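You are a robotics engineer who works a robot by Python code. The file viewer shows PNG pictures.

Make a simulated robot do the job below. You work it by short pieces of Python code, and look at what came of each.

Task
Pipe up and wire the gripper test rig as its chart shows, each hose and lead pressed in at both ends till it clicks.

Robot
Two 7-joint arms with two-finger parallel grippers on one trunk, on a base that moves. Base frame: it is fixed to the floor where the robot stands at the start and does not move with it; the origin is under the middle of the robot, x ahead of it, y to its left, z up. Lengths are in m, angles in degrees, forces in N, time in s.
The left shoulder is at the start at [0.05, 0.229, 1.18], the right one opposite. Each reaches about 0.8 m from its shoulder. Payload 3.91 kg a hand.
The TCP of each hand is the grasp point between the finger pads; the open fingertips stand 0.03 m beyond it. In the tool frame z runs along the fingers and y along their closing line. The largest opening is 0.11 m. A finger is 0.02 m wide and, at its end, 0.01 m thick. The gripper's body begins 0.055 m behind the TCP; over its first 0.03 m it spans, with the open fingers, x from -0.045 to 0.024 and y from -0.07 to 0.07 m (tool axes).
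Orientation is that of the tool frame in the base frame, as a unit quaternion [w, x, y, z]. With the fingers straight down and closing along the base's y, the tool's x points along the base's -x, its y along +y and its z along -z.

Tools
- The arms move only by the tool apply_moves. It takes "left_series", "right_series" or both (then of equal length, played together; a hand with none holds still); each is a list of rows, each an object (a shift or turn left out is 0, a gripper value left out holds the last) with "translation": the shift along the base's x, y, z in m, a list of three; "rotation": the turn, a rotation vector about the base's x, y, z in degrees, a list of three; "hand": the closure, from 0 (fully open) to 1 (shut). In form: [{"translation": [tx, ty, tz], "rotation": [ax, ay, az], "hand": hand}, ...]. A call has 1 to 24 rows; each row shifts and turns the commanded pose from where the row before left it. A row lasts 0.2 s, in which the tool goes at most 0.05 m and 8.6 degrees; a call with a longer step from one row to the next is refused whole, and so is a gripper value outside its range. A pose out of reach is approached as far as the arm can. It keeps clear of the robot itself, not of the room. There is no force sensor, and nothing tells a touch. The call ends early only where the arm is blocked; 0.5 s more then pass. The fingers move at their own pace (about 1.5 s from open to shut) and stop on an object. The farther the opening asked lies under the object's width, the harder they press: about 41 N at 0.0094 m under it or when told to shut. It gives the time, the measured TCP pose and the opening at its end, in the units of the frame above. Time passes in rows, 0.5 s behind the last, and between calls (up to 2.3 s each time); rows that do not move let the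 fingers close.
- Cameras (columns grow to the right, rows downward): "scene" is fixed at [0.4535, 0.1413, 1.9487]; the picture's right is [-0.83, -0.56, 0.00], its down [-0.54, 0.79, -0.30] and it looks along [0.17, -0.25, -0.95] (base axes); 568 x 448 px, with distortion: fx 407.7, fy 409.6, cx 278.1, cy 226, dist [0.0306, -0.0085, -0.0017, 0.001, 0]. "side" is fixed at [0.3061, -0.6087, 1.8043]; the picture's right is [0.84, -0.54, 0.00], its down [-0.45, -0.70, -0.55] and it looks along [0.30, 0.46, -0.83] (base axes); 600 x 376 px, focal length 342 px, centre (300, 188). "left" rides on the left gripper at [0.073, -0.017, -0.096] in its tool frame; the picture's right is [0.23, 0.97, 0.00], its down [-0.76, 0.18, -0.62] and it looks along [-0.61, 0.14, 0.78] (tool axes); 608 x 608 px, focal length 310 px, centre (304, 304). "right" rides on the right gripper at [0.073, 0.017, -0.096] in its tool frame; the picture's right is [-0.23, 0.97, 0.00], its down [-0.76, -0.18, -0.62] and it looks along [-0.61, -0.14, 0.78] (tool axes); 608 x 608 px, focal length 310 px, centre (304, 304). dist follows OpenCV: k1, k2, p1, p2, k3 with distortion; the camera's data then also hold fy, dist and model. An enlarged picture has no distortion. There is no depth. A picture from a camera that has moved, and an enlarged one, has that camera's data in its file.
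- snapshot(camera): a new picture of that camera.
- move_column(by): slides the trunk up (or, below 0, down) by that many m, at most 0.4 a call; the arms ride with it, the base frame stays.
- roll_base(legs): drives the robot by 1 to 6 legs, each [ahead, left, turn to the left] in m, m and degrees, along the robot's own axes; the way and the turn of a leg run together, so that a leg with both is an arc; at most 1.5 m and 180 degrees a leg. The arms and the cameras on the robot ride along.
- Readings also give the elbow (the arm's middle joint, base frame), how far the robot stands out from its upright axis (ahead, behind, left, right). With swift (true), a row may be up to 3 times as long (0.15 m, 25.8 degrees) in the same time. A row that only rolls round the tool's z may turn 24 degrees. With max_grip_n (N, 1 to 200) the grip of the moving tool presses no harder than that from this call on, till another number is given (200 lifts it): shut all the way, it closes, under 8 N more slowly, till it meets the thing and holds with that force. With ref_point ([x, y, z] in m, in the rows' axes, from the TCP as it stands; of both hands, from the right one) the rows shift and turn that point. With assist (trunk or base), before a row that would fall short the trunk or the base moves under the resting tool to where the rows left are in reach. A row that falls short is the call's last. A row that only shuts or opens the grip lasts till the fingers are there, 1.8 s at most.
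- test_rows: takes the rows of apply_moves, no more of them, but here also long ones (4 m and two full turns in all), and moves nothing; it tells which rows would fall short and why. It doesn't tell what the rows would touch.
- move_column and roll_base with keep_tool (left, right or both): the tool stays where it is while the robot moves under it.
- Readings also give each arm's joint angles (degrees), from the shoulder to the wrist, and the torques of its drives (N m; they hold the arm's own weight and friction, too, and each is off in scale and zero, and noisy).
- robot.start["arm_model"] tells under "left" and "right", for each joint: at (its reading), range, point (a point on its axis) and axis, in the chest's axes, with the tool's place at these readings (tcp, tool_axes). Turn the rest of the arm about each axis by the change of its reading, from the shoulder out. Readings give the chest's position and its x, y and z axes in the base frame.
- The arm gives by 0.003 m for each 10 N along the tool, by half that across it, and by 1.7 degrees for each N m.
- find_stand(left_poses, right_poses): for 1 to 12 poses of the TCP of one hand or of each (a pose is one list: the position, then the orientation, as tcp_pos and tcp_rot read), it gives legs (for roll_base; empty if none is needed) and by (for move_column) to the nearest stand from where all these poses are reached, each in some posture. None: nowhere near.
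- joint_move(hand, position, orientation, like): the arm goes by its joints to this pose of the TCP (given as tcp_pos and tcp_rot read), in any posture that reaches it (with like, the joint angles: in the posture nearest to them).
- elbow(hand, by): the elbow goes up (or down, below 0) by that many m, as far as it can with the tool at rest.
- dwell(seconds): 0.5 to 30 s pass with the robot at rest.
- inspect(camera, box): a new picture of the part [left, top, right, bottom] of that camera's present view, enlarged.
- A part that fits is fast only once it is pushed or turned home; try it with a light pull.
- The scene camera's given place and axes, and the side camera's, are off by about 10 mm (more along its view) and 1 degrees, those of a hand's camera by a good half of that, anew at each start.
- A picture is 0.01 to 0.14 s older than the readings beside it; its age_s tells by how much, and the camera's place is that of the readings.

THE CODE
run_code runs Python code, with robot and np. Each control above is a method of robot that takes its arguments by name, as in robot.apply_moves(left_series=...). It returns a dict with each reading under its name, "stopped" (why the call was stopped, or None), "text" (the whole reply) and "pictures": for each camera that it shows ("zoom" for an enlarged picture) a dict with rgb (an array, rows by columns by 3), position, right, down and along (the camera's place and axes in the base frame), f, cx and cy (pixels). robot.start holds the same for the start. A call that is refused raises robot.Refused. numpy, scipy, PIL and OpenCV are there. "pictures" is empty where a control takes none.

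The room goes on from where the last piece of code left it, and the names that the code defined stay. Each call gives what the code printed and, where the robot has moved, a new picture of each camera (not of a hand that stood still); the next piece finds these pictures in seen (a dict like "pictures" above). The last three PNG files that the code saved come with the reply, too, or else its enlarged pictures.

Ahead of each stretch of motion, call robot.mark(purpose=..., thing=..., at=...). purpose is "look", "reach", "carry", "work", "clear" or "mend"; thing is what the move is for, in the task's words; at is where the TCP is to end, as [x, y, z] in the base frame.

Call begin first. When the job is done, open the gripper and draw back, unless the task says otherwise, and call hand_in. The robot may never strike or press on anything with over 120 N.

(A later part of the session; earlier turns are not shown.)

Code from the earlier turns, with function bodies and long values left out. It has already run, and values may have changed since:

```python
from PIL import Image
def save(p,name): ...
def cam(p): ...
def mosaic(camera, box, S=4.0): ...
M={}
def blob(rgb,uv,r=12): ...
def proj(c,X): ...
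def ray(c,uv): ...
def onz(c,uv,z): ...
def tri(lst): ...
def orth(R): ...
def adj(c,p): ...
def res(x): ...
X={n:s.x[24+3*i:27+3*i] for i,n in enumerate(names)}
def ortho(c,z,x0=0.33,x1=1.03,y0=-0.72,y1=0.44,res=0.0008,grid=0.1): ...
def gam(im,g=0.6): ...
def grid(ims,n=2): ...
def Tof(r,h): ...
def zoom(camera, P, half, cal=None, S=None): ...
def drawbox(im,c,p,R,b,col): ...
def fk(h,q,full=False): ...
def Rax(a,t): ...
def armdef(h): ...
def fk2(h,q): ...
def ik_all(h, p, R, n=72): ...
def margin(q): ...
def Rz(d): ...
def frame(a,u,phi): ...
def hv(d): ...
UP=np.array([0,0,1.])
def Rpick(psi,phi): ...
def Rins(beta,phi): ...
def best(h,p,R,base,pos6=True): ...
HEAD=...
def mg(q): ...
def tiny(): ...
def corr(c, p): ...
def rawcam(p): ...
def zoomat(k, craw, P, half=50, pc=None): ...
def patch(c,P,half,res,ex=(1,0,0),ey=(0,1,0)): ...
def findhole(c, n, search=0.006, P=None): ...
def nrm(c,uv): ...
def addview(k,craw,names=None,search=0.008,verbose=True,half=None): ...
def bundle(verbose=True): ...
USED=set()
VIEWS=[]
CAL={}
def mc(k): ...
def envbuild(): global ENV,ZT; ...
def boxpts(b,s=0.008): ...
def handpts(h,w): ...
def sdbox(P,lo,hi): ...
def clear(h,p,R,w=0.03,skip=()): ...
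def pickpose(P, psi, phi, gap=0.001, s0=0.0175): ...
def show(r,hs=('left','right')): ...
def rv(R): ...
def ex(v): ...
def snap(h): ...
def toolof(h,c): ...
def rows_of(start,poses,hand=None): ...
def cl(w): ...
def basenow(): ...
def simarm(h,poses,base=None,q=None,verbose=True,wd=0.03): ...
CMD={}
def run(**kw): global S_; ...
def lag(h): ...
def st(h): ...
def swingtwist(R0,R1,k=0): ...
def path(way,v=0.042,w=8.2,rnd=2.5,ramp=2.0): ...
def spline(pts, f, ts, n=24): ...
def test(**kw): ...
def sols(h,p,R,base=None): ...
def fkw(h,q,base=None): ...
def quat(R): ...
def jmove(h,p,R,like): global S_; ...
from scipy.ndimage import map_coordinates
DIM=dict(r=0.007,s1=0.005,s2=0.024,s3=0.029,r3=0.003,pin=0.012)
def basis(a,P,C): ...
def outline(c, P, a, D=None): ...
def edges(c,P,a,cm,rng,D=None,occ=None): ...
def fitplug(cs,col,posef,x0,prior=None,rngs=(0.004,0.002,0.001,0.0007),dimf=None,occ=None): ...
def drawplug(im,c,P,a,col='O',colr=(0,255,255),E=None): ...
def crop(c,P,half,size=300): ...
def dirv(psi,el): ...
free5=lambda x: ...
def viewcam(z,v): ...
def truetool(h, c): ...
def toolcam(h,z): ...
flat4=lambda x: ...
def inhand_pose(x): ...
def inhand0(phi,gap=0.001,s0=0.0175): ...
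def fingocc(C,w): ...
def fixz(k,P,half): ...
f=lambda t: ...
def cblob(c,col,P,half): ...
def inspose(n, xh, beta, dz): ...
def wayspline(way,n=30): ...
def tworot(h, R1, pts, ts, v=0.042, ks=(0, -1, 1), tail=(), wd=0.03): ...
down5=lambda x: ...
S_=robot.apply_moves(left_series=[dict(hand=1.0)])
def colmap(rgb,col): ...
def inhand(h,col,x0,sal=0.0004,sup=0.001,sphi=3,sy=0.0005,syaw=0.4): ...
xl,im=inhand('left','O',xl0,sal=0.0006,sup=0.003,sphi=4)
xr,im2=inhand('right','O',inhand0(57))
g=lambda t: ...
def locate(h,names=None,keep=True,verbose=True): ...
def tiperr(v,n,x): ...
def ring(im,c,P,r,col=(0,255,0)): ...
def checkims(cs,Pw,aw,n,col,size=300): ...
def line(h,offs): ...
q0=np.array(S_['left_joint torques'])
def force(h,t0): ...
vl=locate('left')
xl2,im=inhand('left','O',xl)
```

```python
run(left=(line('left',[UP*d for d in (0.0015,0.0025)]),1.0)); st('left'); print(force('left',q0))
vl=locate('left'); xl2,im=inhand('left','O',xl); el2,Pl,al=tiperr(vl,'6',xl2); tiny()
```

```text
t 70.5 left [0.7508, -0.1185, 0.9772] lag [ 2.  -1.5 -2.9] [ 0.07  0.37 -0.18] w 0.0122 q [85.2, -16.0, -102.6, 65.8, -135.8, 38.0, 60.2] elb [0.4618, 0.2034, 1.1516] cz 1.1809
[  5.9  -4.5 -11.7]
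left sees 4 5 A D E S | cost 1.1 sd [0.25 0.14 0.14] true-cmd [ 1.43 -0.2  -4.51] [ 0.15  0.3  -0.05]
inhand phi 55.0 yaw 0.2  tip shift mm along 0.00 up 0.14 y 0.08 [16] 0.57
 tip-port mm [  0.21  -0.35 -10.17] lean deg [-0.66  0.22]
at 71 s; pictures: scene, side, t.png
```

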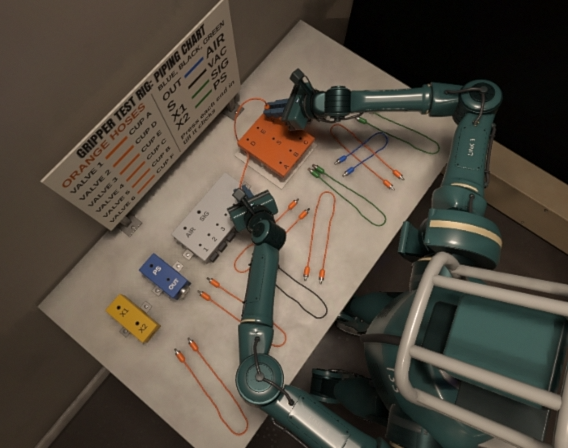

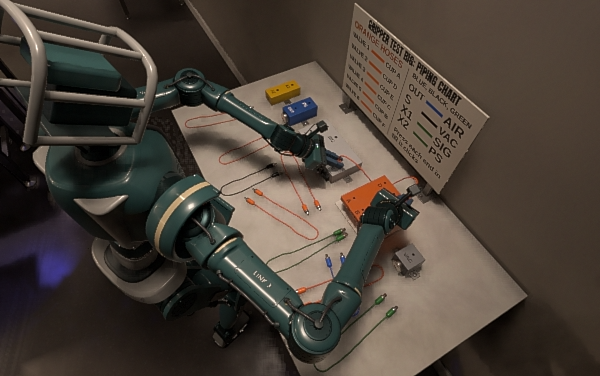

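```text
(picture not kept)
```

```python
def pushposes(p0,R0,beta,ds,free=0.0,k=0.13):
    ax=np.array([np.sin(np.radians(beta)),-np.cos(np.radians(beta)),0])
    return [(p0-UP*d,ex(ax*np.radians(k*1e3*np.clip(d-free,-0.004,None)))@R0) for d in ds]
p0=CMD['left'][0]-UP*0.0066; R0=CMD['left'][1]
for ds in ((-0.003,0.002,0.007,0.011),(0.014,0.017)):
    run(left=(pushposes(p0,R0,151,ds),1.0)); st('left'); print(force('left',q0))
    vl=locate('left'); xl2,im=inhand('left','O',xl); el2,Pl,al=tiperr(vl,'6',xl2)
ims=checkims([fixz('side',Pl,50),viewcam(zoomat('left',vl['raw'],Pl,50),vl)],Pl,al,'6','O')
Image.fromarray(grid(ims,2)).save('a.png')
```

```text
t 71.9 left [0.7508, -0.1186, 0.9743] lag [ 2.  -1.6 11.8] [-0.73 -1.48 -0.26] w 0.0122 q [84.9, -16.3, -103.3, 65.0, -136.3, 37.1, 60.5] elb [0.4611, 0.2071, 1.1454] cz 1.1803
[ 4.  -2.4 22.4]
left sees 4 5 A D E F S | cost 1.3 sd [0.2  0.13 0.12] true-cmd [ 1.13 -0.11 11.58] [-0.62 -1.36 -0.14]
inhand phi 54.8 yaw 0.2  tip shift mm along -0.00 up 0.09 y 0.08 [15] 0.38
 tip-port mm [  0.25  -0.37 -11.57] lean deg [-0.15  0.08]
t 72.5 left [0.7508, -0.1186, 0.9743] lag [ 2.  -1.6 17.8] [-1.11 -2.17 -0.26] w 0.0122 q [84.8, -16.4, -103.3, 64.6, -136.1, 36.9, 60.2] elb [0.4615, 0.2032, 1.1507] cz 1.1781
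[ 7.8 -4.3 33.7]
left sees 4 5 A D E F S | cost 1.3 sd [0.2  0.13 0.12] true-cmd [ 1.11 -0.07 17.53] [-1.01 -2.11 -0.25]
inhand phi 54.8 yaw 0.2  tip shift mm along -0.00 up 0.08 y 0.07 [15] 0.45
 tip-port mm [  0.28  -0.36 -11.6 ] lean deg [-0.05  0.06]
at 73 s; pictures: scene, right, side, a.png
```

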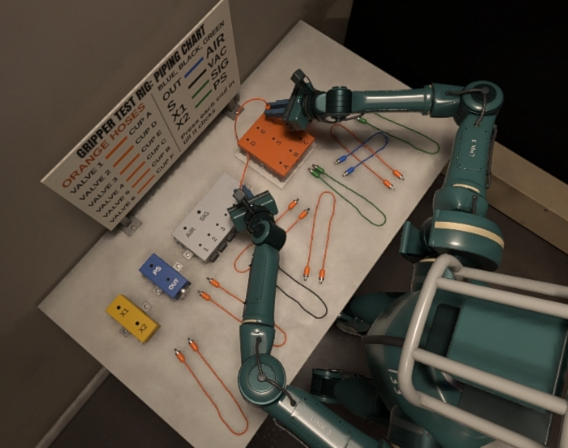

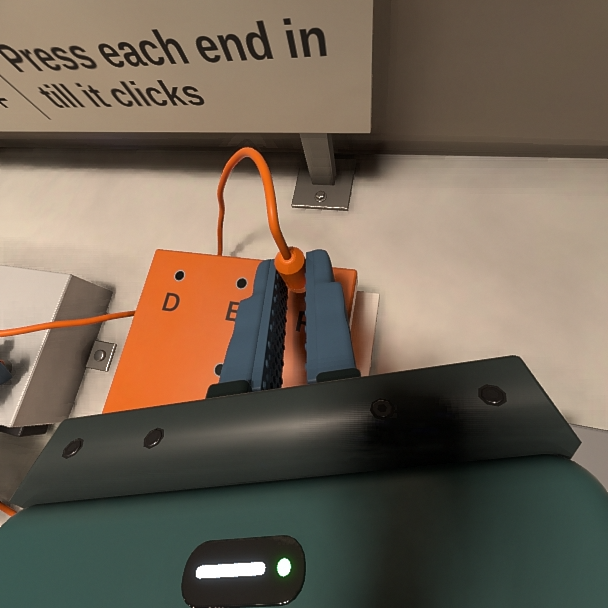

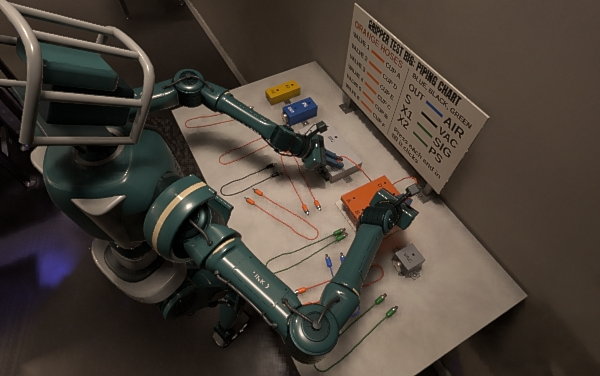

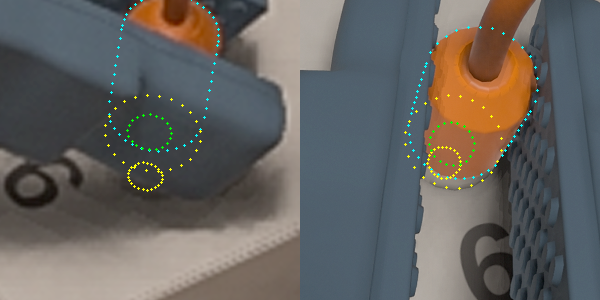

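```python
run(left=(pushposes(p0,R0,151,(0.011,0.004,-0.002,-0.005,-0.0068)),1.0)); st('left'); print(force('left',q0))
vl=locate('left'); el2,Pl,al=tiperr(vl,'6',xl2); tiny()
```

```text
t 73.8 left [0.7513, -0.1189, 0.9766] lag [ 2.5 -1.9 -3.7] [ 0.11  0.41 -0.2 ] w 0.0122 q [85.1, -15.8, -102.7, 66.1, -136.6, 37.7, 60.7] elb [0.4606, 0.2082, 1.1492] cz 1.1801
[  2.6  -2.6 -10.9]
left sees 4 5 SIG A D E S | cost 2.3 sd [0.16 0.14 0.08] true-cmd [ 1.25  0.   -4.06] [ 0.17  0.43 -0.16]
 tip-port mm [ 0.31 -0.36 -9.41] lean deg [-0.22 -0.08]
at 74 s; pictures: scene, side, t.png
```

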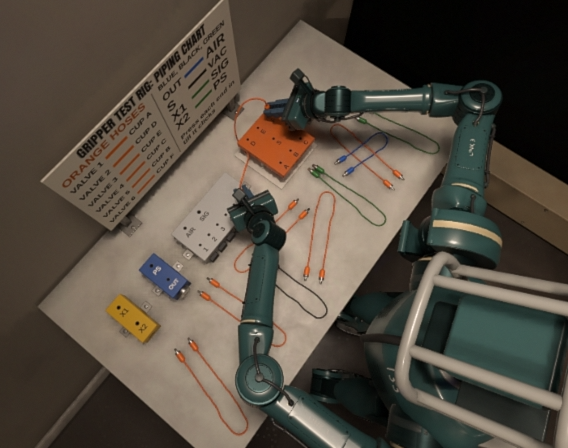

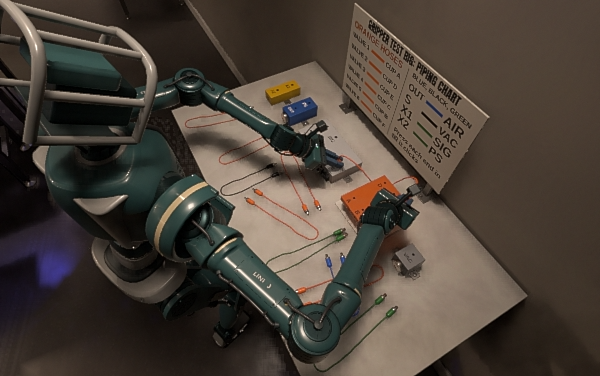

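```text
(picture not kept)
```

```python
robot.mark(purpose='work',thing='orange hose into valve 6, pressed home afresh',at=p0.tolist())
run(left=([(p0+UP*d,R0) for d in (0.010,0.014,0.018,0.020)],1.0)); q0=np.array(S_['left_joint torques'])
vl=locate('left'); el2,Pl,al=tiperr(vl,'6',xl2)
run(left=([(p0+UP*d,R0) for d in (0.016,0.012,0.009,0.007)],1.0)); print(force('left',q0)); vl=locate('left'); el2,Pl,al=tiperr(vl,'6',xl2)
run(left=(pushposes(p0,R0,151,(-0.004,0,0.003,0.006,0.009,0.012)),1.0)); print(force('left',q0)); vl=locate('left'); el2,Pl,al=tiperr(vl,'6',xl2)
run(left=(pushposes(p0,R0,151,(0.007,0.002,-0.002,-0.0035)),1.0)); print(force('left',q0)); vl=locate('left'); el2,Pl,al=tiperr(vl,'6',xl2); tiny()
```

```text
left sees 4 SIG A B D E S | cost 1.5 sd [0.22 0.15 0.08] true-cmd [ 1.05  1.15 -0.04] [-0.05 -0.02 -0.15]
 tip-port mm [0.12 0.81 7.81] lean deg [-0.22 -0.05]
[ 4.8 -2.3  4. ]
left sees 4 5 SIG A B D E S | cost 2.6 sd [0.16 0.13 0.07] true-cmd [1.1  0.07 1.73] [-0.24 -0.27 -0.19]
 tip-port mm [ 0.35 -0.42 -3.34] lean deg [ 0.03 -0.24]
[ 0.1  1.6 29.1]
left sees 4 5 A D E F S | cost 4.8 sd [0.21 0.13 0.12] true-cmd [ 1.16 -0.02 12.57] [-0.8  -1.45 -0.14]
 tip-port mm [  0.27  -0.35 -11.57] lean deg [-0.15 -0.04]
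[ 3.7 -2.4 -6. ]
left sees 4 5 A D E S | cost 4.9 sd [0.25 0.14 0.14] true-cmd [ 1.15 -0.02 -2.85] [0.09 0.38 0.16]
 tip-port mm [  0.25  -0.35 -11.49] lean deg [-0.22 -0.13]
at 78 s; pictures: scene, side, t.png
```

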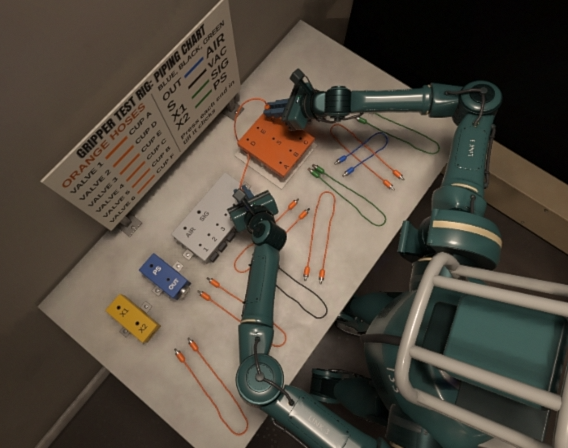

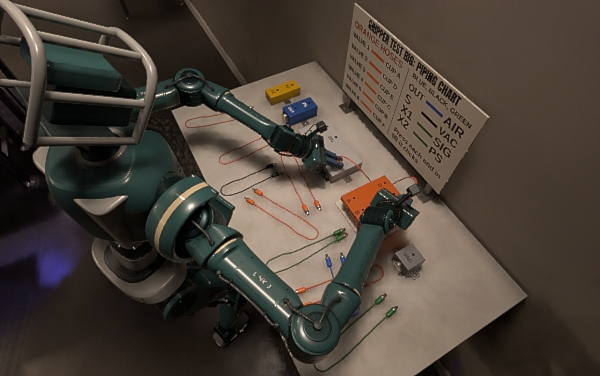

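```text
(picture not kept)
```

```python
lib=r'''
def grip(h,val):
    global S_
    S_=robot.apply_moves(**{h+'_series':[dict(hand=float(val))]})
PRESS={}
def press(h,n,x,beta,v,over=0.011,pull=0.003,thing='hose'):
    e,Pw,aw=tiperr(v,n,x); p,R=CMD[h]; H=e[2]+DIM['pin']; p0=p-e*[1,1,0]-UP*H
    robot.mark(purpose='work',thing='%s into %s'%(thing,n),at=p0.tolist()); t0=np.array(S_[h+'_joint torques'])
    ds=[-H+0.0005]+list(np.arange(-H+0.003,over-0.001,0.0038))+[over,over]
    run(**{h:(pushposes(p0,R,beta,ds,k=0.11),1.0)}); F1=force(h,t0); v1=locate(h,verbose=False); VIEWS[-1:]=[] if VIEWS[-1] is v1 else VIEWS[-1:]
    print('pressed F',F1,'give',np.round((v1['tool'][0]-CMD[h][0])*1e3,1),list(v1['ob']),end=''); e1,_,_=tiperr(v1,n,x)
    PRESS[h]=dict(p0=p0,R=R,beta=beta,n=n,t0=t0,e1=e1,v=v1)
    if e1[2]>-0.0095: print('NOT HOME'); return False
    p0=p0+UP*(e1[2]+DIM['pin']); PRESS[h]['p0']=p0
    run(**{h:(pushposes(p0,R,beta,(over*0.55,0.001,-pull*0.7,-pull),k=0.11),1.0)}); F2=force(h,t0); v2=locate(h,verbose=False); VIEWS[-1:]=[] if VIEWS[-1] is v2 else VIEWS[-1:]
    print('pulled  F',F2,'give',np.round((v2['tool'][0]-CMD[h][0])*1e3,1),end=''); e2,_,_=tiperr(v2,n,x); PRESS[h]['v']=v2
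    ok=e2[2]-e1[2]<0.0007
    print('HOLDS' if ok else 'CAME LOOSE?'); return ok
def letgo(h,w=0.024,thing='hose'):
    d=PRESS[h]; p,R=d['p0']-UP*0.0015,d['R']
    robot.mark(purpose='clear',thing=thing,at=(p-R[:,2]*0.06).tolist())
    run(**{h:([(p,R)]*4,[1.0,cl(w),cl(w),cl(w)])}); USED.add(d['n'])
def seat(n,col,cs,size=260):
    G=X[n]+UP*0.016
    x,ne,md,E=fitplug(cs,col,down5,np.r_[X[n],0,0],prior=[0.0005,0.0005,0.003,0.002,0.002],rngs=(0.003,0.0012,0.0007)); P,a=down5(x)
    print('seat',n,'collar-port mm',np.round((P-X[n])*1e3,2),'lean',np.round(np.degrees(a[:2]),1),ne,round(md,2))
    out=[]
    for c in cs:
        k=crop(c,X[n]+UP*0.012,0.024,size); out.append(drawplug(gam(k['rgb'],0.7).copy(),k,X[n],-UP,col))
    return out
'''
open('lib11.py','w').write(lib); exec(lib)
PRESS['left']=dict(p0=p0,R=R0,n='6'); letgo('left',thing='orange hose at valve 6')
p,R=CMD['left']
run(left=(path(wayspline([CMD['left'],(p-R[:,2]*0.05,R),(p-R[:,2]*0.11+[-0.01,0.02,0.03],R)]),v=0.03),cl(0.028))); st('left')
vl=locate('left'); G=X['6']+UP*0.015
ims=seat('6','O',[viewcam(zoomat('left',vl['raw'],G,50),vl),fixz('scene',G,47),fixz('side',G,50)],340)
Image.fromarray(grid(ims,3)).save('a.png')
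vr=locate('right'); xr,im2=inhand('right','O',xr); tiperr(vr,'F',xr)
```

```text
t 81.2 left [0.6606, -0.0545, 1.0663] lag [ 0.3 -0.9  0.6] [ 0.08 -0.   -0.11] w 0.0284 q [96.6, 3.0, -96.7, 101.4, -135.3, 52.5, 69.6] elb [0.4424, 0.3053, 1.2137] cz 1.1813
left sees 1 2 3 4 5 AIR SIG A B D E S VAC | cost 1.4 sd [0.16 0.22 0.13] true-cmd [0.4  0.5  0.54] [ 0.16  0.04 -0.01]
seat 6 collar-port mm [ 0.65 -0.46 -0.18] lean [ 0.9 -0.7] [48, 34, 51] 0.68
right sees D E | cost 0.3 sd [0.38 0.38 0.6 ] true-cmd [-0.07  0.53  0.65] [ 0.04  0.24 -0.07]
inhand phi 56.4 yaw -0.2  tip shift mm along 0.07 up 0.24 y 0.07 [14] 0.62
 tip-port mm [-0.44  0.4  12.48] lean deg [-0.73 -0.09]
at 81 s; pictures: scene, left, side, a.png
```

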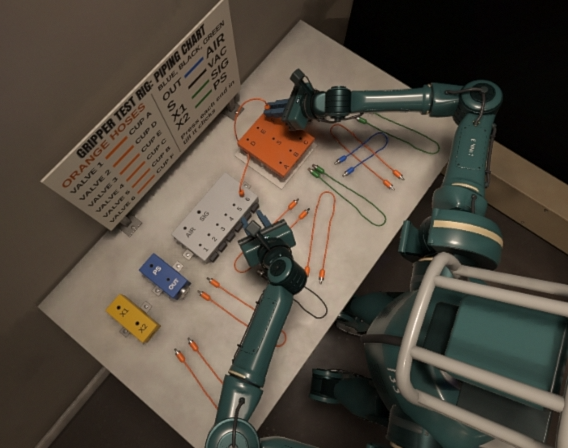

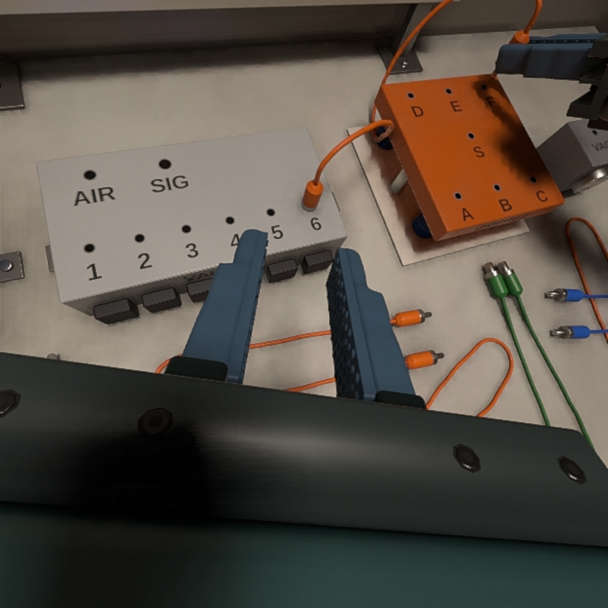

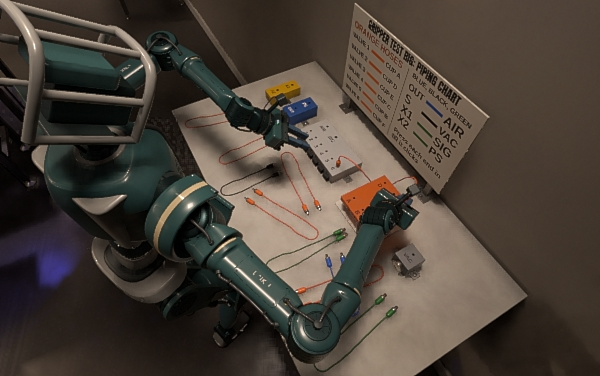

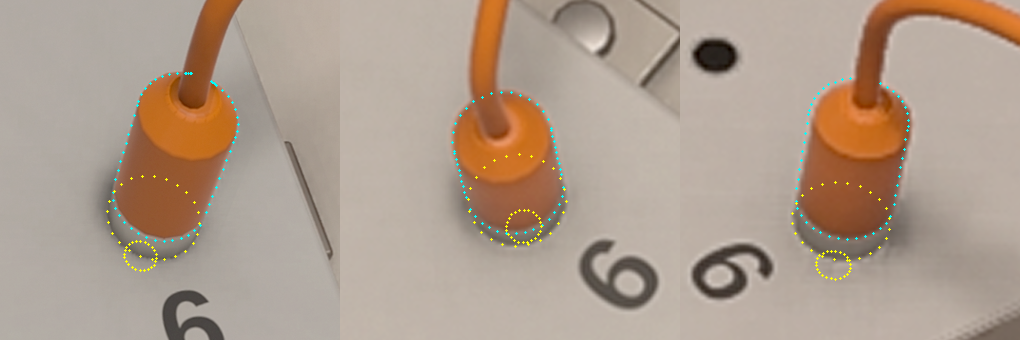

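```python
ok=press('right','F',xr,195,vr,thing='orange hose')
if ok: letgo('right',thing='orange hose at cup F')
st('right'); tiny()
```

```text
tip-port mm [-0.44  0.4  12.48] lean deg [-0.73 -0.09]
pressed F [ 2.2 -2.6 17.5] give [-0.3  0.6 11.7] ['D', 'E', 'S'] tip-port mm [  0.27   0.16 -11.19] lean deg [ 0.01 -0.07]
pulled  F [ 3.   1.1 -3. ] give [-0.1  0.6 -2.4] tip-port mm [  0.15   0.12 -11.14] lean deg [-0.46 -0.08]
HOLDS
t 85.6 right [0.8115, -0.3566, 0.9853] lag [ 0.1 -1.8  2.3] [ 0.1  -0.29 -0.1 ] w 0.0239 q [103.3, 97.0, -118.7, 105.7, -128.4, 23.8, 38.7] elb [0.3968, -0.524, 1.1673] cz 1.1819
at 86 s; pictures: scene, right, side, t.png
```

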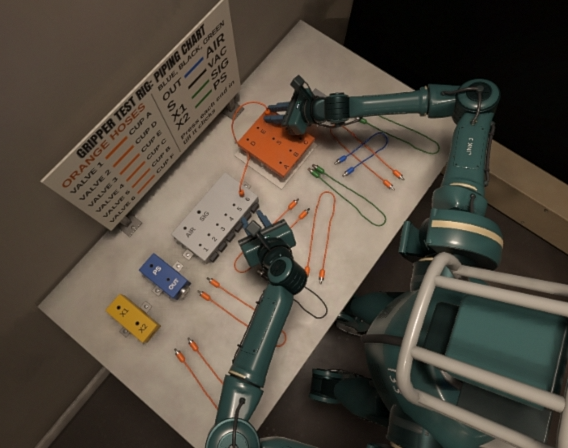

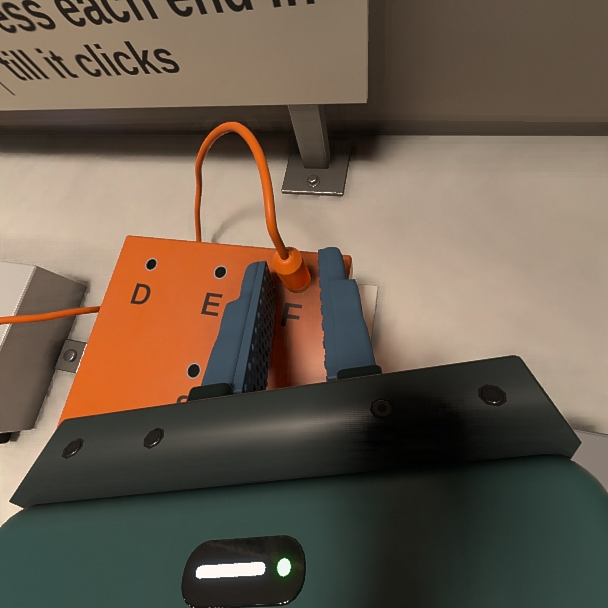

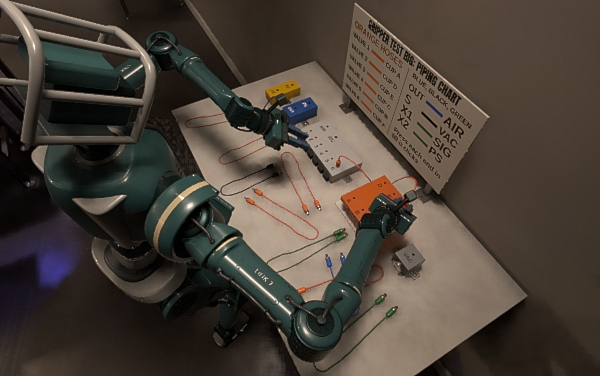

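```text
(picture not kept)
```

```python
sc=mc('scene'); rm=corr(M['right'],CAL['right']+VIEWS[3].get('e',0))
print('cabinet foot',onz(sc,(1640,655),0),onz(sc,(1790,752),0))
def plane(c,a,b): n=np.cross(ray(c,a),ray(c,b)); n/=np.linalg.norm(n); return n,n@c['C']
d1=ray(sc,(1768,482)); n,d=plane(rm,(3,290),(60,375)); print('black edge',sc['C']+d1*(d-n@sc['C'])/(n@d1))
print([onz(sc,(1768,482),z) for z in (0.7,0.8,0.9,1.0)])
for n in HEAD: 
    if n[:2]!='O5':
        x,ne,md,E=fitplug([mc('scene'),mc('side')],n[0],flat4,np.r_[X[n]+hv(HEAD[n])*0.016,np.radians(HEAD[n])/10],prior=[0.01,0.01,0.0003,0.02]); HEAD[n]=np.degrees(x[3]*10); X[n+'_c']=x[:3]; 
print({n:round(HEAD[n]) for n in HEAD})
bases=[(0.14,-0.18,0,1.18),(0.11,-0.18,0,1.18),(0.14,-0.22,0,1.18),(0.14,-0.18,-10,1.18),(0.14,-0.14,-10,1.18),(0.12,-0.14,0,1.18)]
for n in HEAD:
    if n[:2] in('O5',): continue
    p,R=pickpose(X[n],HEAD[n],50); print(n.ljust(4),' | '.join(mg(best('left',p,R,b))+mg(best('right',p,R,b)) for b in bases))
x50=inhand0(50)
for n in ('2','3','4','5','1','SIG','X1','A','B','C','D','E','S','VAC'):
    print(n.ljust(4),' | '.join(' '.join(mg(best(h,*inspose(n,x50,be,0),b)) for h,be in (('left',140),('left',170),('right',190),('right',220))) for b in bases))
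tiny()
```

```text
cabinet foot [ 0.2633 -1.0474 -0.    ] [ 0.0424 -1.0357  0.    ]
black edge [ 0.3385 -0.7056  0.8581]
[array([ 0.3204, -0.8278,  0.7   ]), array([ 0.3318, -0.7505,  0.8   ]), array([ 0.3433, -0.6733,  0.9   ]), array([ 0.3548, -0.5961,  1.    ])]
{'O1a': -16, 'O1b': -17, 'O2a': 0, 'O2b': 1, 'Ka': -4, 'Kb': -3, 'O3a': 113, 'O3b': 114, 'O4a': -100, 'O4b': -100, 'O5a': 84, 'O5b': 84, 'G1a': -6, 'G1b': -1, 'Ba': 69, 'Bb': 72, 'O6a': 168, 'O6b': 168, 'G2a': 7, 'G2b': 7}
O1a   25  - |  24  - |  29  - |  37  - |  32  - |  19  -
O1b   27  - |  20  - |  29  - |  31  - |  31  - |  20  -
O2a   29  - |  33  - |  33  - |  26  - |  23  - |  29  -
O2b   26  - |  30  - |  29  - |  23  - |  21  - |  27  -
Ka    13  1 |  18  1 |  12  - |   5  - |   6  - |  18  9
Kb    13 10 |  19 10 |  12  2 |   6  - |   8  7 |  20 17
O3a   19 37 |  18 36 |  18 31 |  18 25 |  19 32 |  18 43
O3b   20 35 |  19 40 |  19 32 |  20 30 |  20 37 |  18 41
O4a   49  - |  44  - |  54  - |  48  - |  45  - |  40  5
O4b   47  4 |  50  0 |  50  - |  43  - |  39  - |  46  9
G1a   19 25 |  19 27 |  25 27 |  29 28 |  23 26 |  11 24
G1b   14 23 |  13 24 |  21 24 |  25 26 |  18 25 |   5 22
Ba     - 34 |   - 38 |   - 24 |   - 38 |   - 45 |   - 43
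Bb     - 28 |   - 34 |   - 20 |   - 34 |   - 39 |   - 35
O6a    - 26 |   - 26 |   - 30 |   0 25 |   - 24 |   - 23
O6b    - 25 |   - 23 |   - 26 |   - 24 |   - 23 |   - 22
G2a    - 23 |   - 29 |   - 20 |   - 31 |   - 34 |   - 31
G2b    - 28 |   - 34 |   - 24 |   - 35 |   - 25 |   - 25
2     55  23   3  16 |  64  27   -  12 |  57  25   -   7 |  45  19   -   - |  43  18   -   8 |  59  24  10  22
3     53  22  11  23 |  62  26   7  20 |  55  23   1  15 |  43  17   -   7 |  42  17   4  15 |  58  24  17  28
4     52  22  18  30 |  61  25  15  26 |  53  21  10  22 |  42  17   3  14 |  42  18  11  21 |  54  25  23  35
5     51  22  23  36 |  57  25  22  33 |  52  21  17  29 |  42  18  10  21 |  38  20  18  27 |  50  26  28  40
1     57  25   -   9 |  66  29   -   2 |  60  29   -   - |  48  22   -   - |  45  19   -   0 |  61  25   1  15
SIG   61  30   1  14 |  56  36   -   - |  65  32   -   2 |  60  25   -   - |  59  24   -   0 |  54  33   8  18
X1     -  53   -   - |   -  39   -   - |   -  43   -   - |  21  64   -   - |  40  68   -   - |   -  53   -   -
A     34  26  22  42 |  39  26  25  49 |  34  27  24  38 |  27  27  26  50 |  28  29  25  52 |  33  21  22  46
B     33  21  20  41 |  32  20  23  48 |  33  26  22  41 |  27  29  24  51 |  29  25  24  52 |  26  13  21  46
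C     27  13  19  41 |  24  12  22  48 |  32  20  20  40 |  29  25  24  51 |  30  19  25  52 |  17   3  23  47
D     28  19  33  52 |  22  13  37  46 |  35  27  34  47 |  46  32  30  33 |  39  28  35  38 |  16   5  36  53
E     20  10  32  57 |  11   0  38  51 |  28  19  32  53 |  39  27  36  39 |  31  19  40  42 |   -   -  37  57
S     29  17  26  56 |  25  14  30  61 |  36  24  26  54 |  38  30  31  49 |  37  24  32  53 |  19   6  29  63
VAC    -   -  32  60 |   -   -  36  69 |   3   -  27  56 |  11   -  37  66 |   -   -  44  64 |   -   -  42  70
at 86 s; pictures: t.png
```

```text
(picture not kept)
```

```python
lib=r'''
def ride(p,R,b0,b1):
    D=Rz(b1[2]-b0[2]); return np.array([b1[0],b1[1],0])+D@(p-np.array([b0[0],b0[1],0])),D@R
def rollto(x,y,hd,**kw):
    global S_
    b0=basenow(); th=hd-b0[2]; d=Rz(-(b0[2]+th/2))@np.array([x-b0[0],y-b0[1],0]); d/=np.sinc(np.radians(th)/2/np.pi)
    S_=robot.roll_base(legs=[[float(d[0]),float(d[1]),float(th)]],**kw); print('roll',S_['stopped'],S_['robot x, y, heading'])
    for h in CMD: CMD[h]=Tof(S_,h)
def rebase(h,v): CMD[h]=v['tool']
def retreat(h,d=0.06): 
    p,R=CMD[h]; return [CMD[h],(p-R[:,2]*d,R)]
'''
open('lib12.py','w').write(lib); exec(lib)
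B1=(0.125,-0.165,-4,1.18); b0=basenow()
PHI=50
pg,Rg=pickpose(X['G1a_c']-hv(HEAD['G1a'])*0.016,HEAD['G1a'],PHI)
pp,Rp=ride(pg+UP*0.15-hv(HEAD['G1a'])*0.025,Rg,B1,b0); print(pp)
PLf=tworot('left',Rp,[(CMD['left'][0]+pp)/2+UP*0.03,pp],[0.5,1])
p,R=CMD['right']; PR=path(wayspline(retreat('right')+[(np.array([0.71,-0.36,1.11]),R)]),v=0.03); Q=simarm('right',PR)
if test(left=PLf,right=PR):
    robot.mark(purpose='clear',thing='orange hose at cup F',at=PR[-1][0].tolist())
    run(left=(PLf,cl(0.011)),right=(PR,cl(0.028))); st('left'); st('right')
    vr=locate('right'); G=X['F']+UP*0.015
    ims=seat('F','O',[viewcam(zoomat('right',vr['raw'],G,50),vr),fixz('scene',G,47),fixz('side',G,50)],260); Image.fromarray(grid(ims,3)).save('a.png')
```

```text
[0.6731 0.0481 1.0784]
tau 147 left 21 rows; min margin [57. 21. 44. 42. 29. 37. 89.] end [ 111.   -2. -103.   92. -110.   78.  -83.] {'fing': ('valves', 107, 0), 'body': ('sol', 166, 0), 'cam': ('table', 187, 20), 'wrist': ('table', 192, 0)}
right 8 rows; min margin [ 65.  30.  27.  17.  37.  68. 135.] end [ 100.  117.  -89.  127. -106.   47.   22.] {'fing': ('plate', 2, 0), 'body': ('plate', 24, 0), 'cam': ('plugF', 108, 0), 'wrist': ('plate', 50, 0)}
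test: every row is in reach
t 90.3 left [0.6748, 0.0475, 1.0794] lag [ 1.7 -0.6  1. ] [ 0.02 -0.02 -0.05] w 0.0113 q [126.7, -7.9, -118.5, 91.5, -94.9, 61.1, -79.9] elb [0.4078, 0.2345, 1.3528] cz 1.1792
t 90.3 right [0.7113, -0.36, 1.1101] lag [1.3 0.  0.1] [-0.21  0.09 -0.11] w 0.0277 q [106.4, 116.1, -93.0, 127.1, -106.6, 50.6, 20.9] elb [0.302, -0.5348, 1.1464] cz 1.1792
right sees 1 2 3 4 5 AIR SIG C D E S VAC | cost 1.2 sd [0.17 0.35 0.15] true-cmd [ 0.95  0.43 -0.3 ] [-0.09  0.11 -0.13]
seat F collar-port mm [ 0.31  0.24 -0.33] lean [-1.2 -0.2] [11, 5, 12] 0.44
at 90 s; pictures: scene, right, left, side, a.png
```

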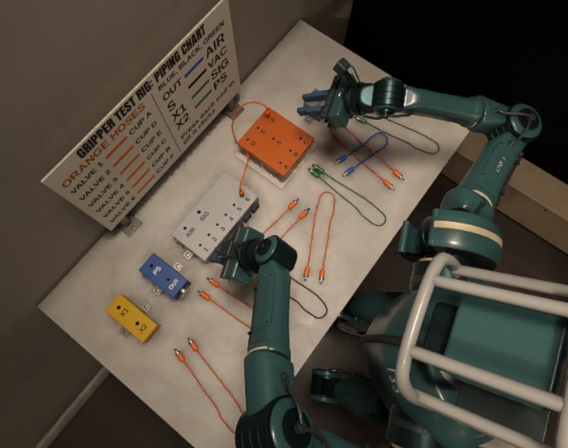

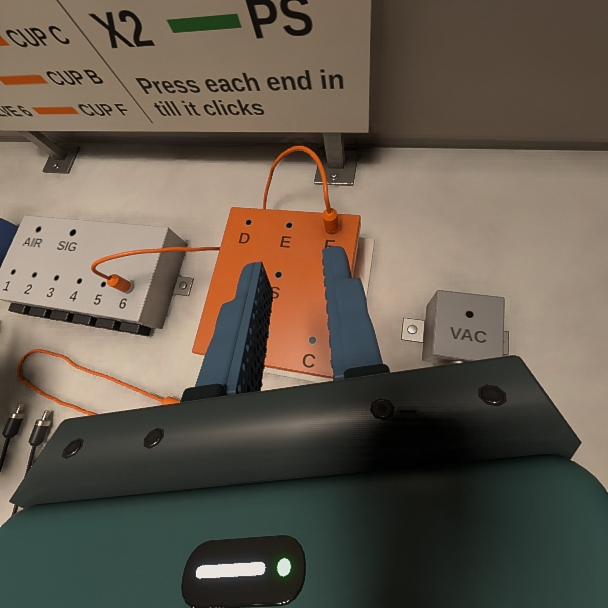

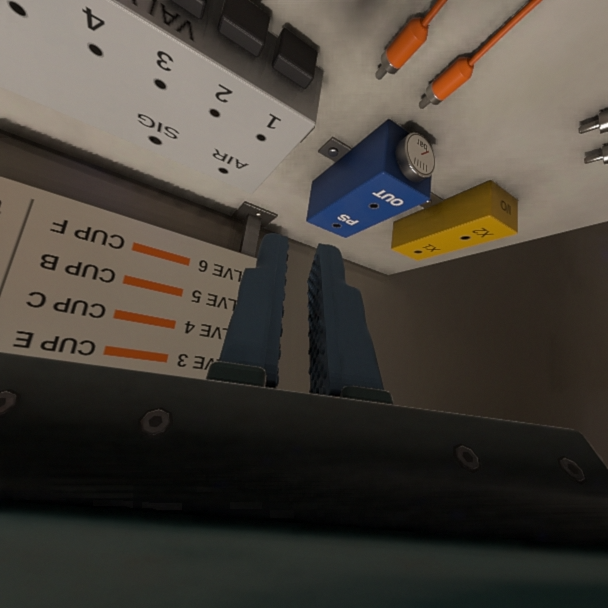

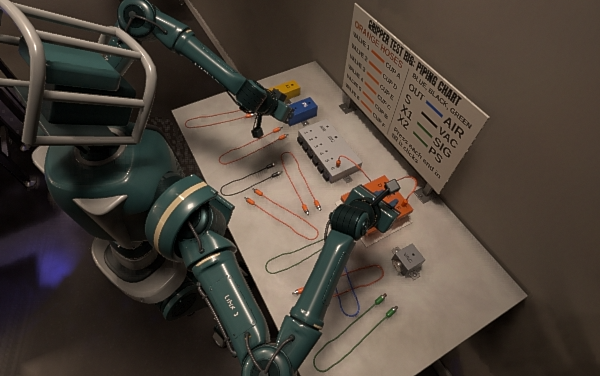

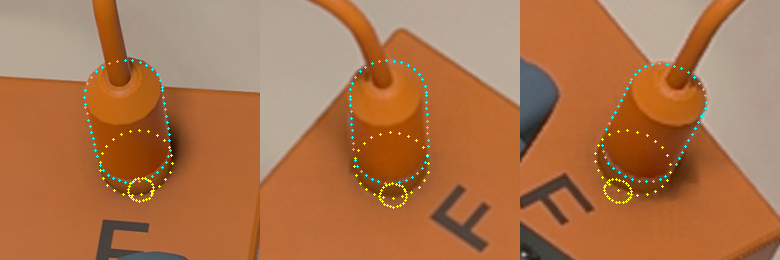

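```python
robot.mark(purpose='reach',thing='green lead for SIG and X1',at=pg.tolist())
rollto(*B1[:3]); show(S_)
vl=locate('left'); rebase('left',vl); vr=locate('right'); rebase('right',vr)
def onplug(cs,col,P0,psi,sz=0.0004):
    x,ne,md,E=fitplug(cs,col,flat4,np.r_[P0[:2],P0[2],np.radians(psi)/10],prior=[0.01,0.01,sz,0.02]); print(col,x[:3],'heading %.1f'%np.degrees(x[3]*10),ne,round(md,2)); return x[:3],np.degrees(x[3]*10)
ims=[];GP={}
for n in ('G1a','G1b'):
    z=viewcam(zoomat('left',vl['raw'],X[n],50),vl); GP[n]=onplug([z,mc('scene'),mc('side')],'G',X[n+'_c'],HEAD[n])
k=crop(z,X['G1a']+[-0.01,-0.009,0],0.04,420); im=k['rgb'].copy()
for n in GP: drawplug(im,k,GP[n][0],hv(GP[n][1]),'G')
P=X['G1a']; o=ortho(z,P[2]-0.002,P[0]-0.07,P[0]+0.035,P[1]-0.06,P[1]+0.045,0.00025,0)
Image.fromarray(grid([im,o],2)).save('a.png')
```

```text
roll None [0.1245, -0.1629, -4.1]
stopped None t 92.3 base [0.1245, -0.1629, -4.1] chest [0.1237, -0.1639, 1.1791]
left [0.6043, -0.2965, 1.0792] [0.343, 0.046, 0.938, -0.017] w 0.0113 q [126.7, -7.9, -118.5, 91.5, -94.9, 61.1, -79.7] elb [0.4377, -0.016, 1.3573]
right [0.4706, -0.6826, 1.1097] [0.04, 0.881, -0.07, 0.467] w 0.0277 q [106.4, 116.3, -92.9, 127.1, -106.4, 50.5, 20.7] elb [0.0235, -0.6727, 1.1444]
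left sees 3 4 5 AIR SIG A B C E S VAC | cost 2.0 sd [0.17 0.28 0.13] true-cmd [-0.96  1.78 -0.76] [0.06 0.   0.01]
right sees C VAC | cost 1.2 sd [0.64 0.7  0.68] true-cmd [-0.03  0.75  0.57] [0.19 0.01 0.12]
G [ 0.6573 -0.3012  0.9049] heading -5.8 [47, 41, 41] 0.83
G [ 0.653 -0.318  0.905] heading -1.7 [37, 41, 41] 1.1
at 92 s; pictures: scene, right, left, side, a.png
```

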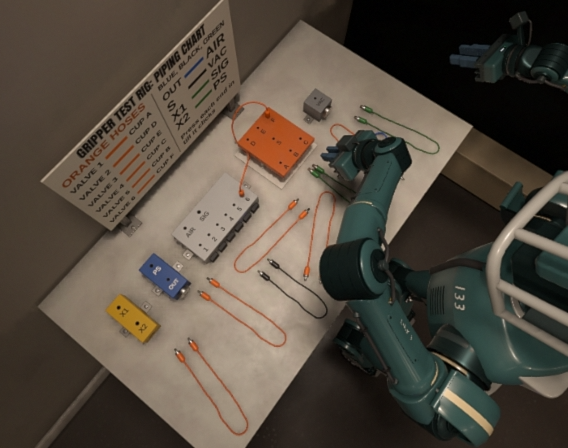

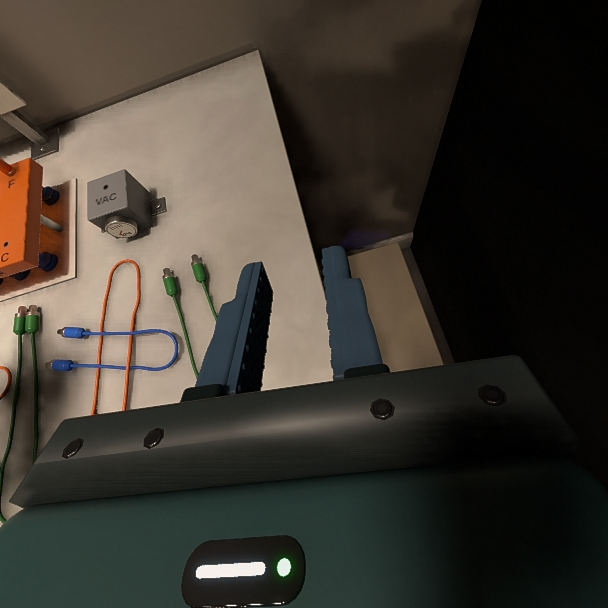

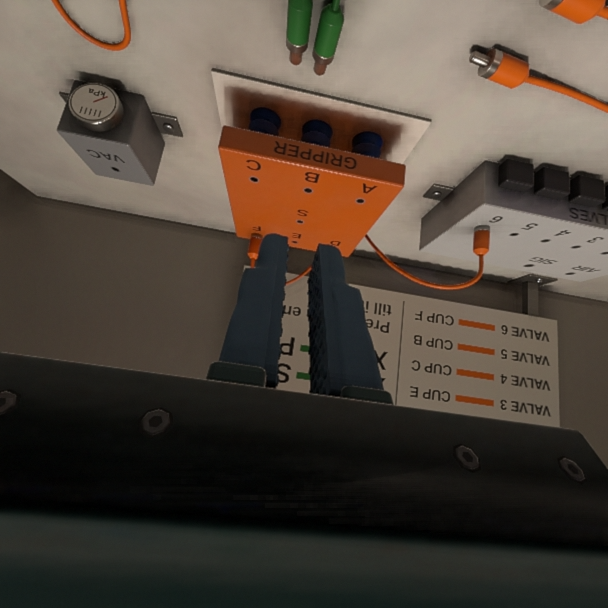

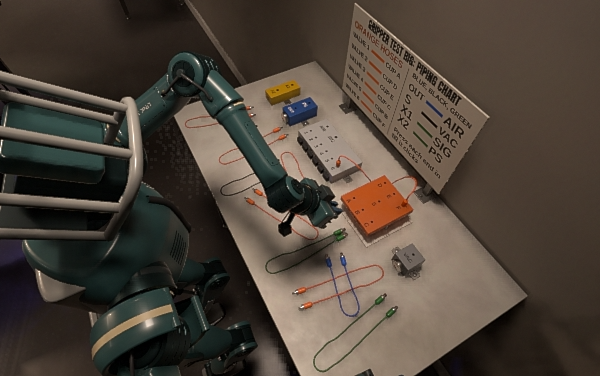

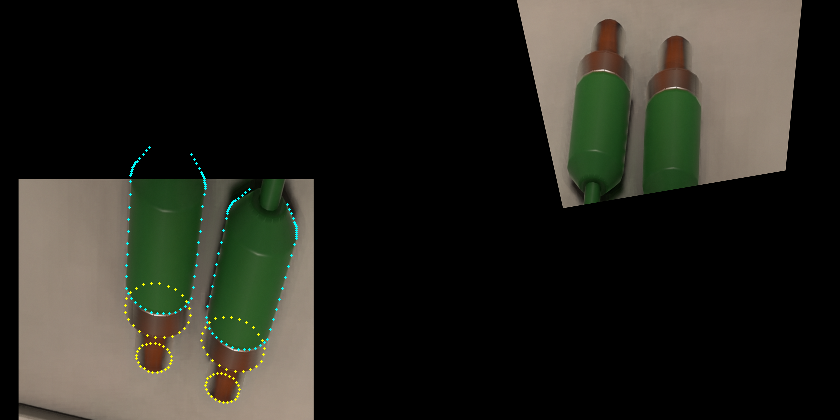

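```python
Pa,psi=GP['G1a']; a=hv(psi); n_=hv(psi+90)
for k in ('scene','side'):
    c=mc(k); cm=colmap(c['rgb'],'G')
    for s in (0.035,0.043,0.05,0.06):
        t=np.arange(-0.035,0.02,0.0002); uv=proj(c,Pa-a*s+t[:,None]*n_-UP*0.001)-0.5; pr=map_coordinates(cm,[uv[:,1],uv[:,0]],order=1)>0.7
        print(k,s,np.round(t[1:][pr[1:]!=pr[:-1]]*1e3,1))
pg,Rg=pickpose(Pa-a*0.016,psi,PHI,s0=0.0185); ps=pg-a*0.026+UP*0.0003
print(clear('left',pg,Rg,0.022),clear('left',ps,Rg,0.056))
P=path(wayspline([CMD['left'],(ps+UP*0.06,Rg),(ps+UP*0.018,Rg)]),v=0.03); Q=simarm('left',P+[(ps,Rg),(pg,Rg)])
run(left=(P,cl(0.0105))); st('left'); vl=locate('left')
z=viewcam(zoomat('left',vl['raw'],Pa-a*0.03,50),vl); Pa2,psi2=onplug([z],'G',Pa,psi); print((Pa2-Pa)*1e3)
Image.fromarray(crop(z,Pa-a*0.03,0.025,380)['rgb']).save('a.png')
```

```text
scene 0.035 [-21.4 -17.2  -1.6   2.6]
scene 0.043 [-21.4 -17.4  -1.    3. ]
scene 0.05 [-21.6 -17.6  -0.6   3.2]
scene 0.06 [-21.8 -18.   -0.    3.8]
side 0.035 [-21.6 -17.4  -1.8   2.2]
side 0.043 [-22.2 -18.2  -2.2   1.8]
side 0.05 [-23.  -19.   -2.2   1.6]
side 0.06 [-24.  -20.2  -2.4   1.4]
{'fing': ('table', 1), 'body': ('table', 57), 'cam': ('table', 37), 'wrist': ('table', 80)} {'fing': ('table', 1), 'body': ('table', 57), 'cam': ('table', 38), 'wrist': ('table', 81)}
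left 9 rows; min margin [48. 17. 32. 51. 34. 41. 92.] end [  91.   -4. -110.   84. -130.   72.  -80.] {'fing': ('table', 1, 7), 'body': ('table', 57, 7), 'cam': ('table', 37, 8), 'wrist': ('table', 80, 8)}
t 94.0 left [0.6028, -0.2967, 0.947] lag [ 1.4 -1.2  0.4] [-0.14 -0.16  0.17] w 0.0106 q [106.3, -10.1, -122.1, 90.0, -116.7, 63.8, -68.2] elb [0.4789, -0.028, 1.251] cz 1.1777
left sees 3 4 5 AIR VAC | cost 1.8 sd [0.34 0.39 0.11] true-cmd [-0.15 -0.68  0.01] [-0.02 -0.21  0.27]
G [ 0.6508 -0.3009  0.907 ] heading -4.8 [33] 2.28
[-6.4523  0.354   2.0988]
at 94 s; pictures: scene, left, side, a.png
```

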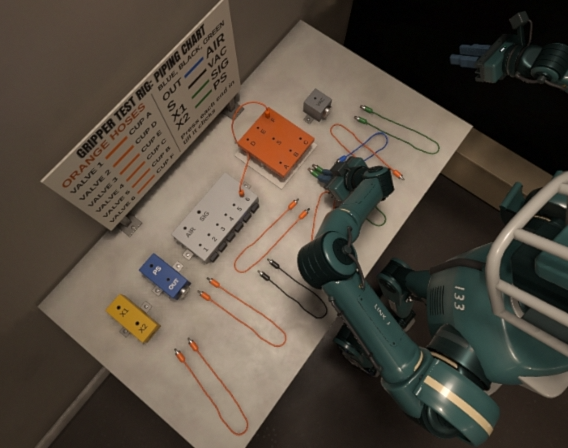

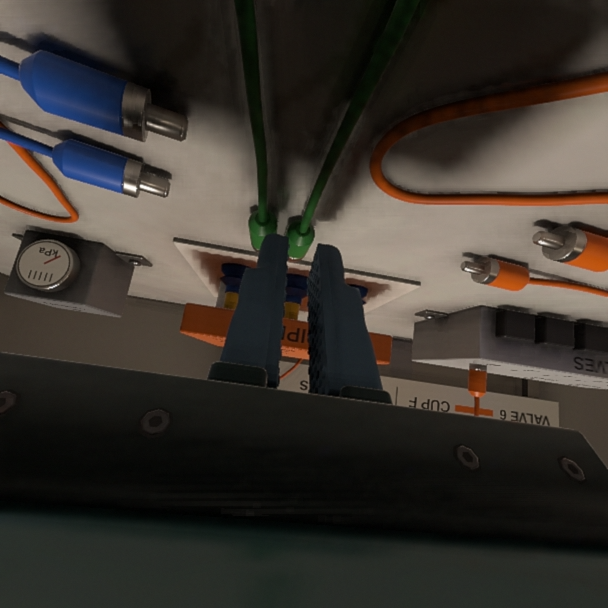

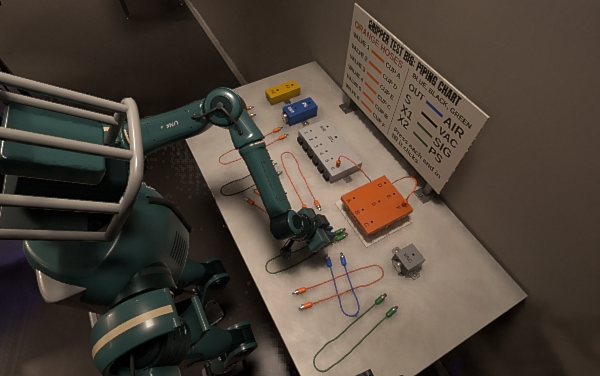

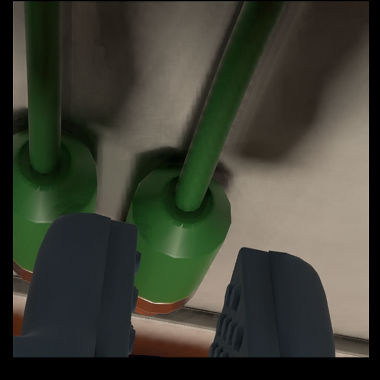

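```python
off=vl['tool'][0]-CMD['left'][0]
robot.mark(purpose='work',thing='green lead, part its two plugs',at=ps.tolist())
run(left=(path([CMD['left'],(ps-off+n_*0.0008,Rg)],v=0.008),cl(0.0105)))
grip('left',cl(0.054)); st('left')
z=fixz('side',Pa-a*0.02,50); Image.fromarray(gam(crop(z,Pa-a*0.02,0.05,400)['rgb'],0.8)).save('a.png')
```

```text
t 96.4 left [0.6026, -0.2962, 0.9289] lag [ 1.  -2.2  0.3] [ 0.08 -0.18 -0.12] w 0.0533 q [101.3, -8.8, -120.9, 89.2, -121.4, 65.7, -68.8] elb [0.4829, -0.0264, 1.2298] cz 1.1797
at 96 s; pictures: scene, left, side, a.png
```

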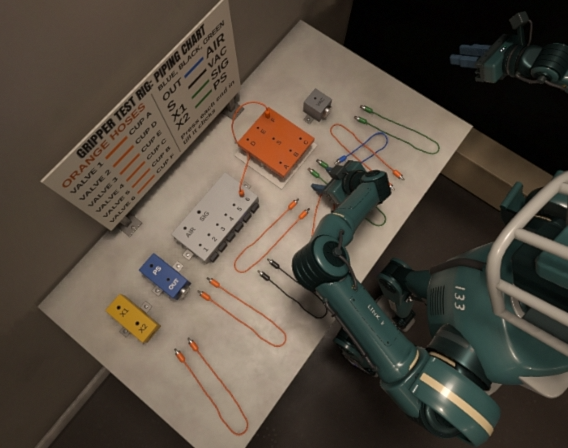

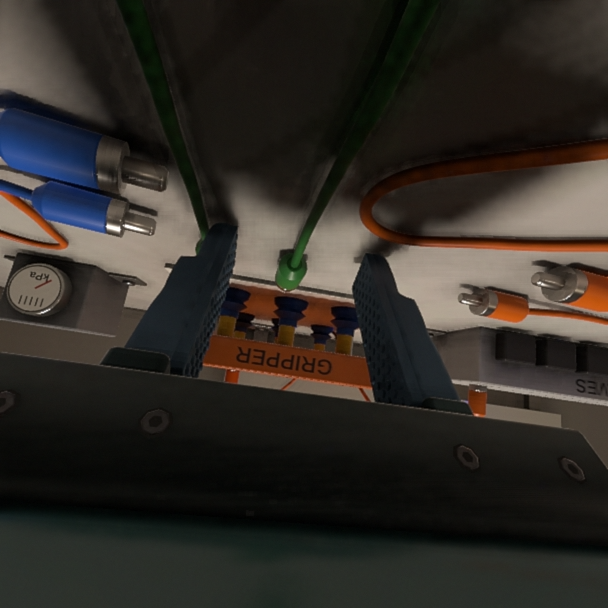

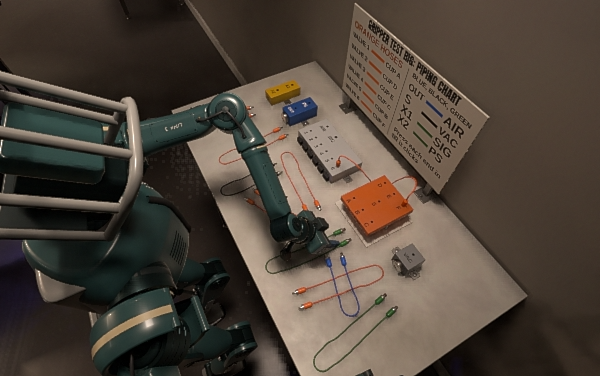

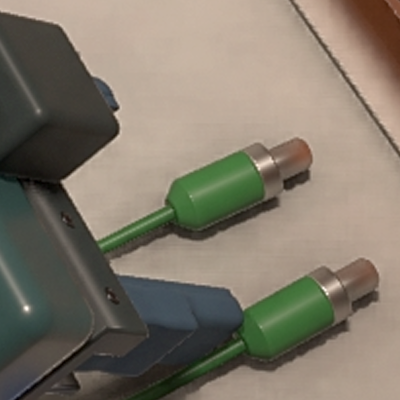

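```python
lib=r'''
S0=0.0185
def findplug(col,G,psi,extra=(),cams=('scene','side'),z=None):
    cs=[fixz(k,G,47 if k=='scene' else 50) for k in cams]+list(extra); z=ZT+0.007 if z is None else z
    P0=np.r_[G[:2],z]; x,ne,md,E=fitplug(cs,col,flat4,np.r_[P0,np.radians(psi)/10],prior=[0.01,0.01,0.0004,0.03],rngs=(0.005,0.003,0.0015,0.0007))
    print(col,x[:3],'heading %.1f'%np.degrees(x[3]*10),ne,round(md,2)); P,a=flat4(x)
    return P,np.degrees(x[3]*10),[drawplug(gam(k['rgb'],0.8).copy(),k,P,a,col) for k in [crop(c,P-a*0.01,0.035,200) for c in cs]]
def ppose(P,psi,phi): return pickpose(P-hv(psi)*0.016,psi,phi,s0=S0)
def carry(h,n,x,beta,via,ts,dz=0.007,v=0.042,lift=0.04,pre=0.035,ks=(0,-1,1),doit=True,thing='hose',tilt=None):
    pi_,Ri=inspose(n,x,beta,DIM['pin']+dz); p,R=CMD[h]
    P=tworot(h,Ri,[p+UP*lift]+[np.array(a,float) for a in via]+[pi_+UP*pre,pi_],[0.02]+list(ts)+[1,1],v=v,ks=ks,wd=0.013)
    if doit:
        robot.mark(purpose='carry',thing='%s to %s'%(thing,n),at=pi_.tolist()); run(**{h:(P,1.0)}); st(h)
    return P
def hover(h,n,col,x0,**kw):
    v=locate(h); x,im=inhand(h,col,x0,**kw); e,Pw,aw=tiperr(v,n,x); return v,x,im,Pw,aw
'''
open('lib13.py','w').write(lib); exec(lib)
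Pa,psi,ims=findplug('G',GP['G1a'][0],GP['G1a'][1])
pg,Rg=ppose(Pa,psi,PHI); pg=pg-off
robot.mark(purpose='reach',thing='green lead, first plug',at=pg.tolist())
run(left=(path([CMD['left'],(pg,Rg)],v=0.008),cl(0.025))); grip('left',1); st('left')
xl=inhand0(PHI,s0=S0)
P=carry('left','SIG',xl,152,[[0.64,-0.2,1.06],[0.74,-0.05,1.07]],[0.35,0.8],doit=False); test(left=P)
xl2,im=inhand('left','G',xl); Image.fromarray(grid([im]+ims,3)).save('a.png')
```

```text
G [ 0.6571 -0.301   0.9054] heading -5.8 [41, 41] 1.12
t 98.8 left [0.6279, -0.2986, 0.9304] lag [ 0.7 -1.3  1.6] [-0.03 -0.17 -0.17] w 0.0124 q [100.2, -9.0, -121.1, 83.6, -120.2, 63.1, -73.5] elb [0.4847, -0.0264, 1.2235] cz 1.1797
tau -164 left 23 rows; min margin [69. 17. 30. 35. 39. 39. 97.] end [  80.   43.  -87.   80. -113.   38.   22.] {'fing': ('table', 11, 0), 'body': ('valves', 53, 22), 'cam': ('table', 48, 0), 'wrist': ('valves', 84, 22)}
test: every row is in reach
inhand phi 49.5 yaw 0.2  tip shift mm along -0.05 up -0.43 y 0.15 [15] 0.74
at 99 s; pictures: scene, left, side, a.png
```

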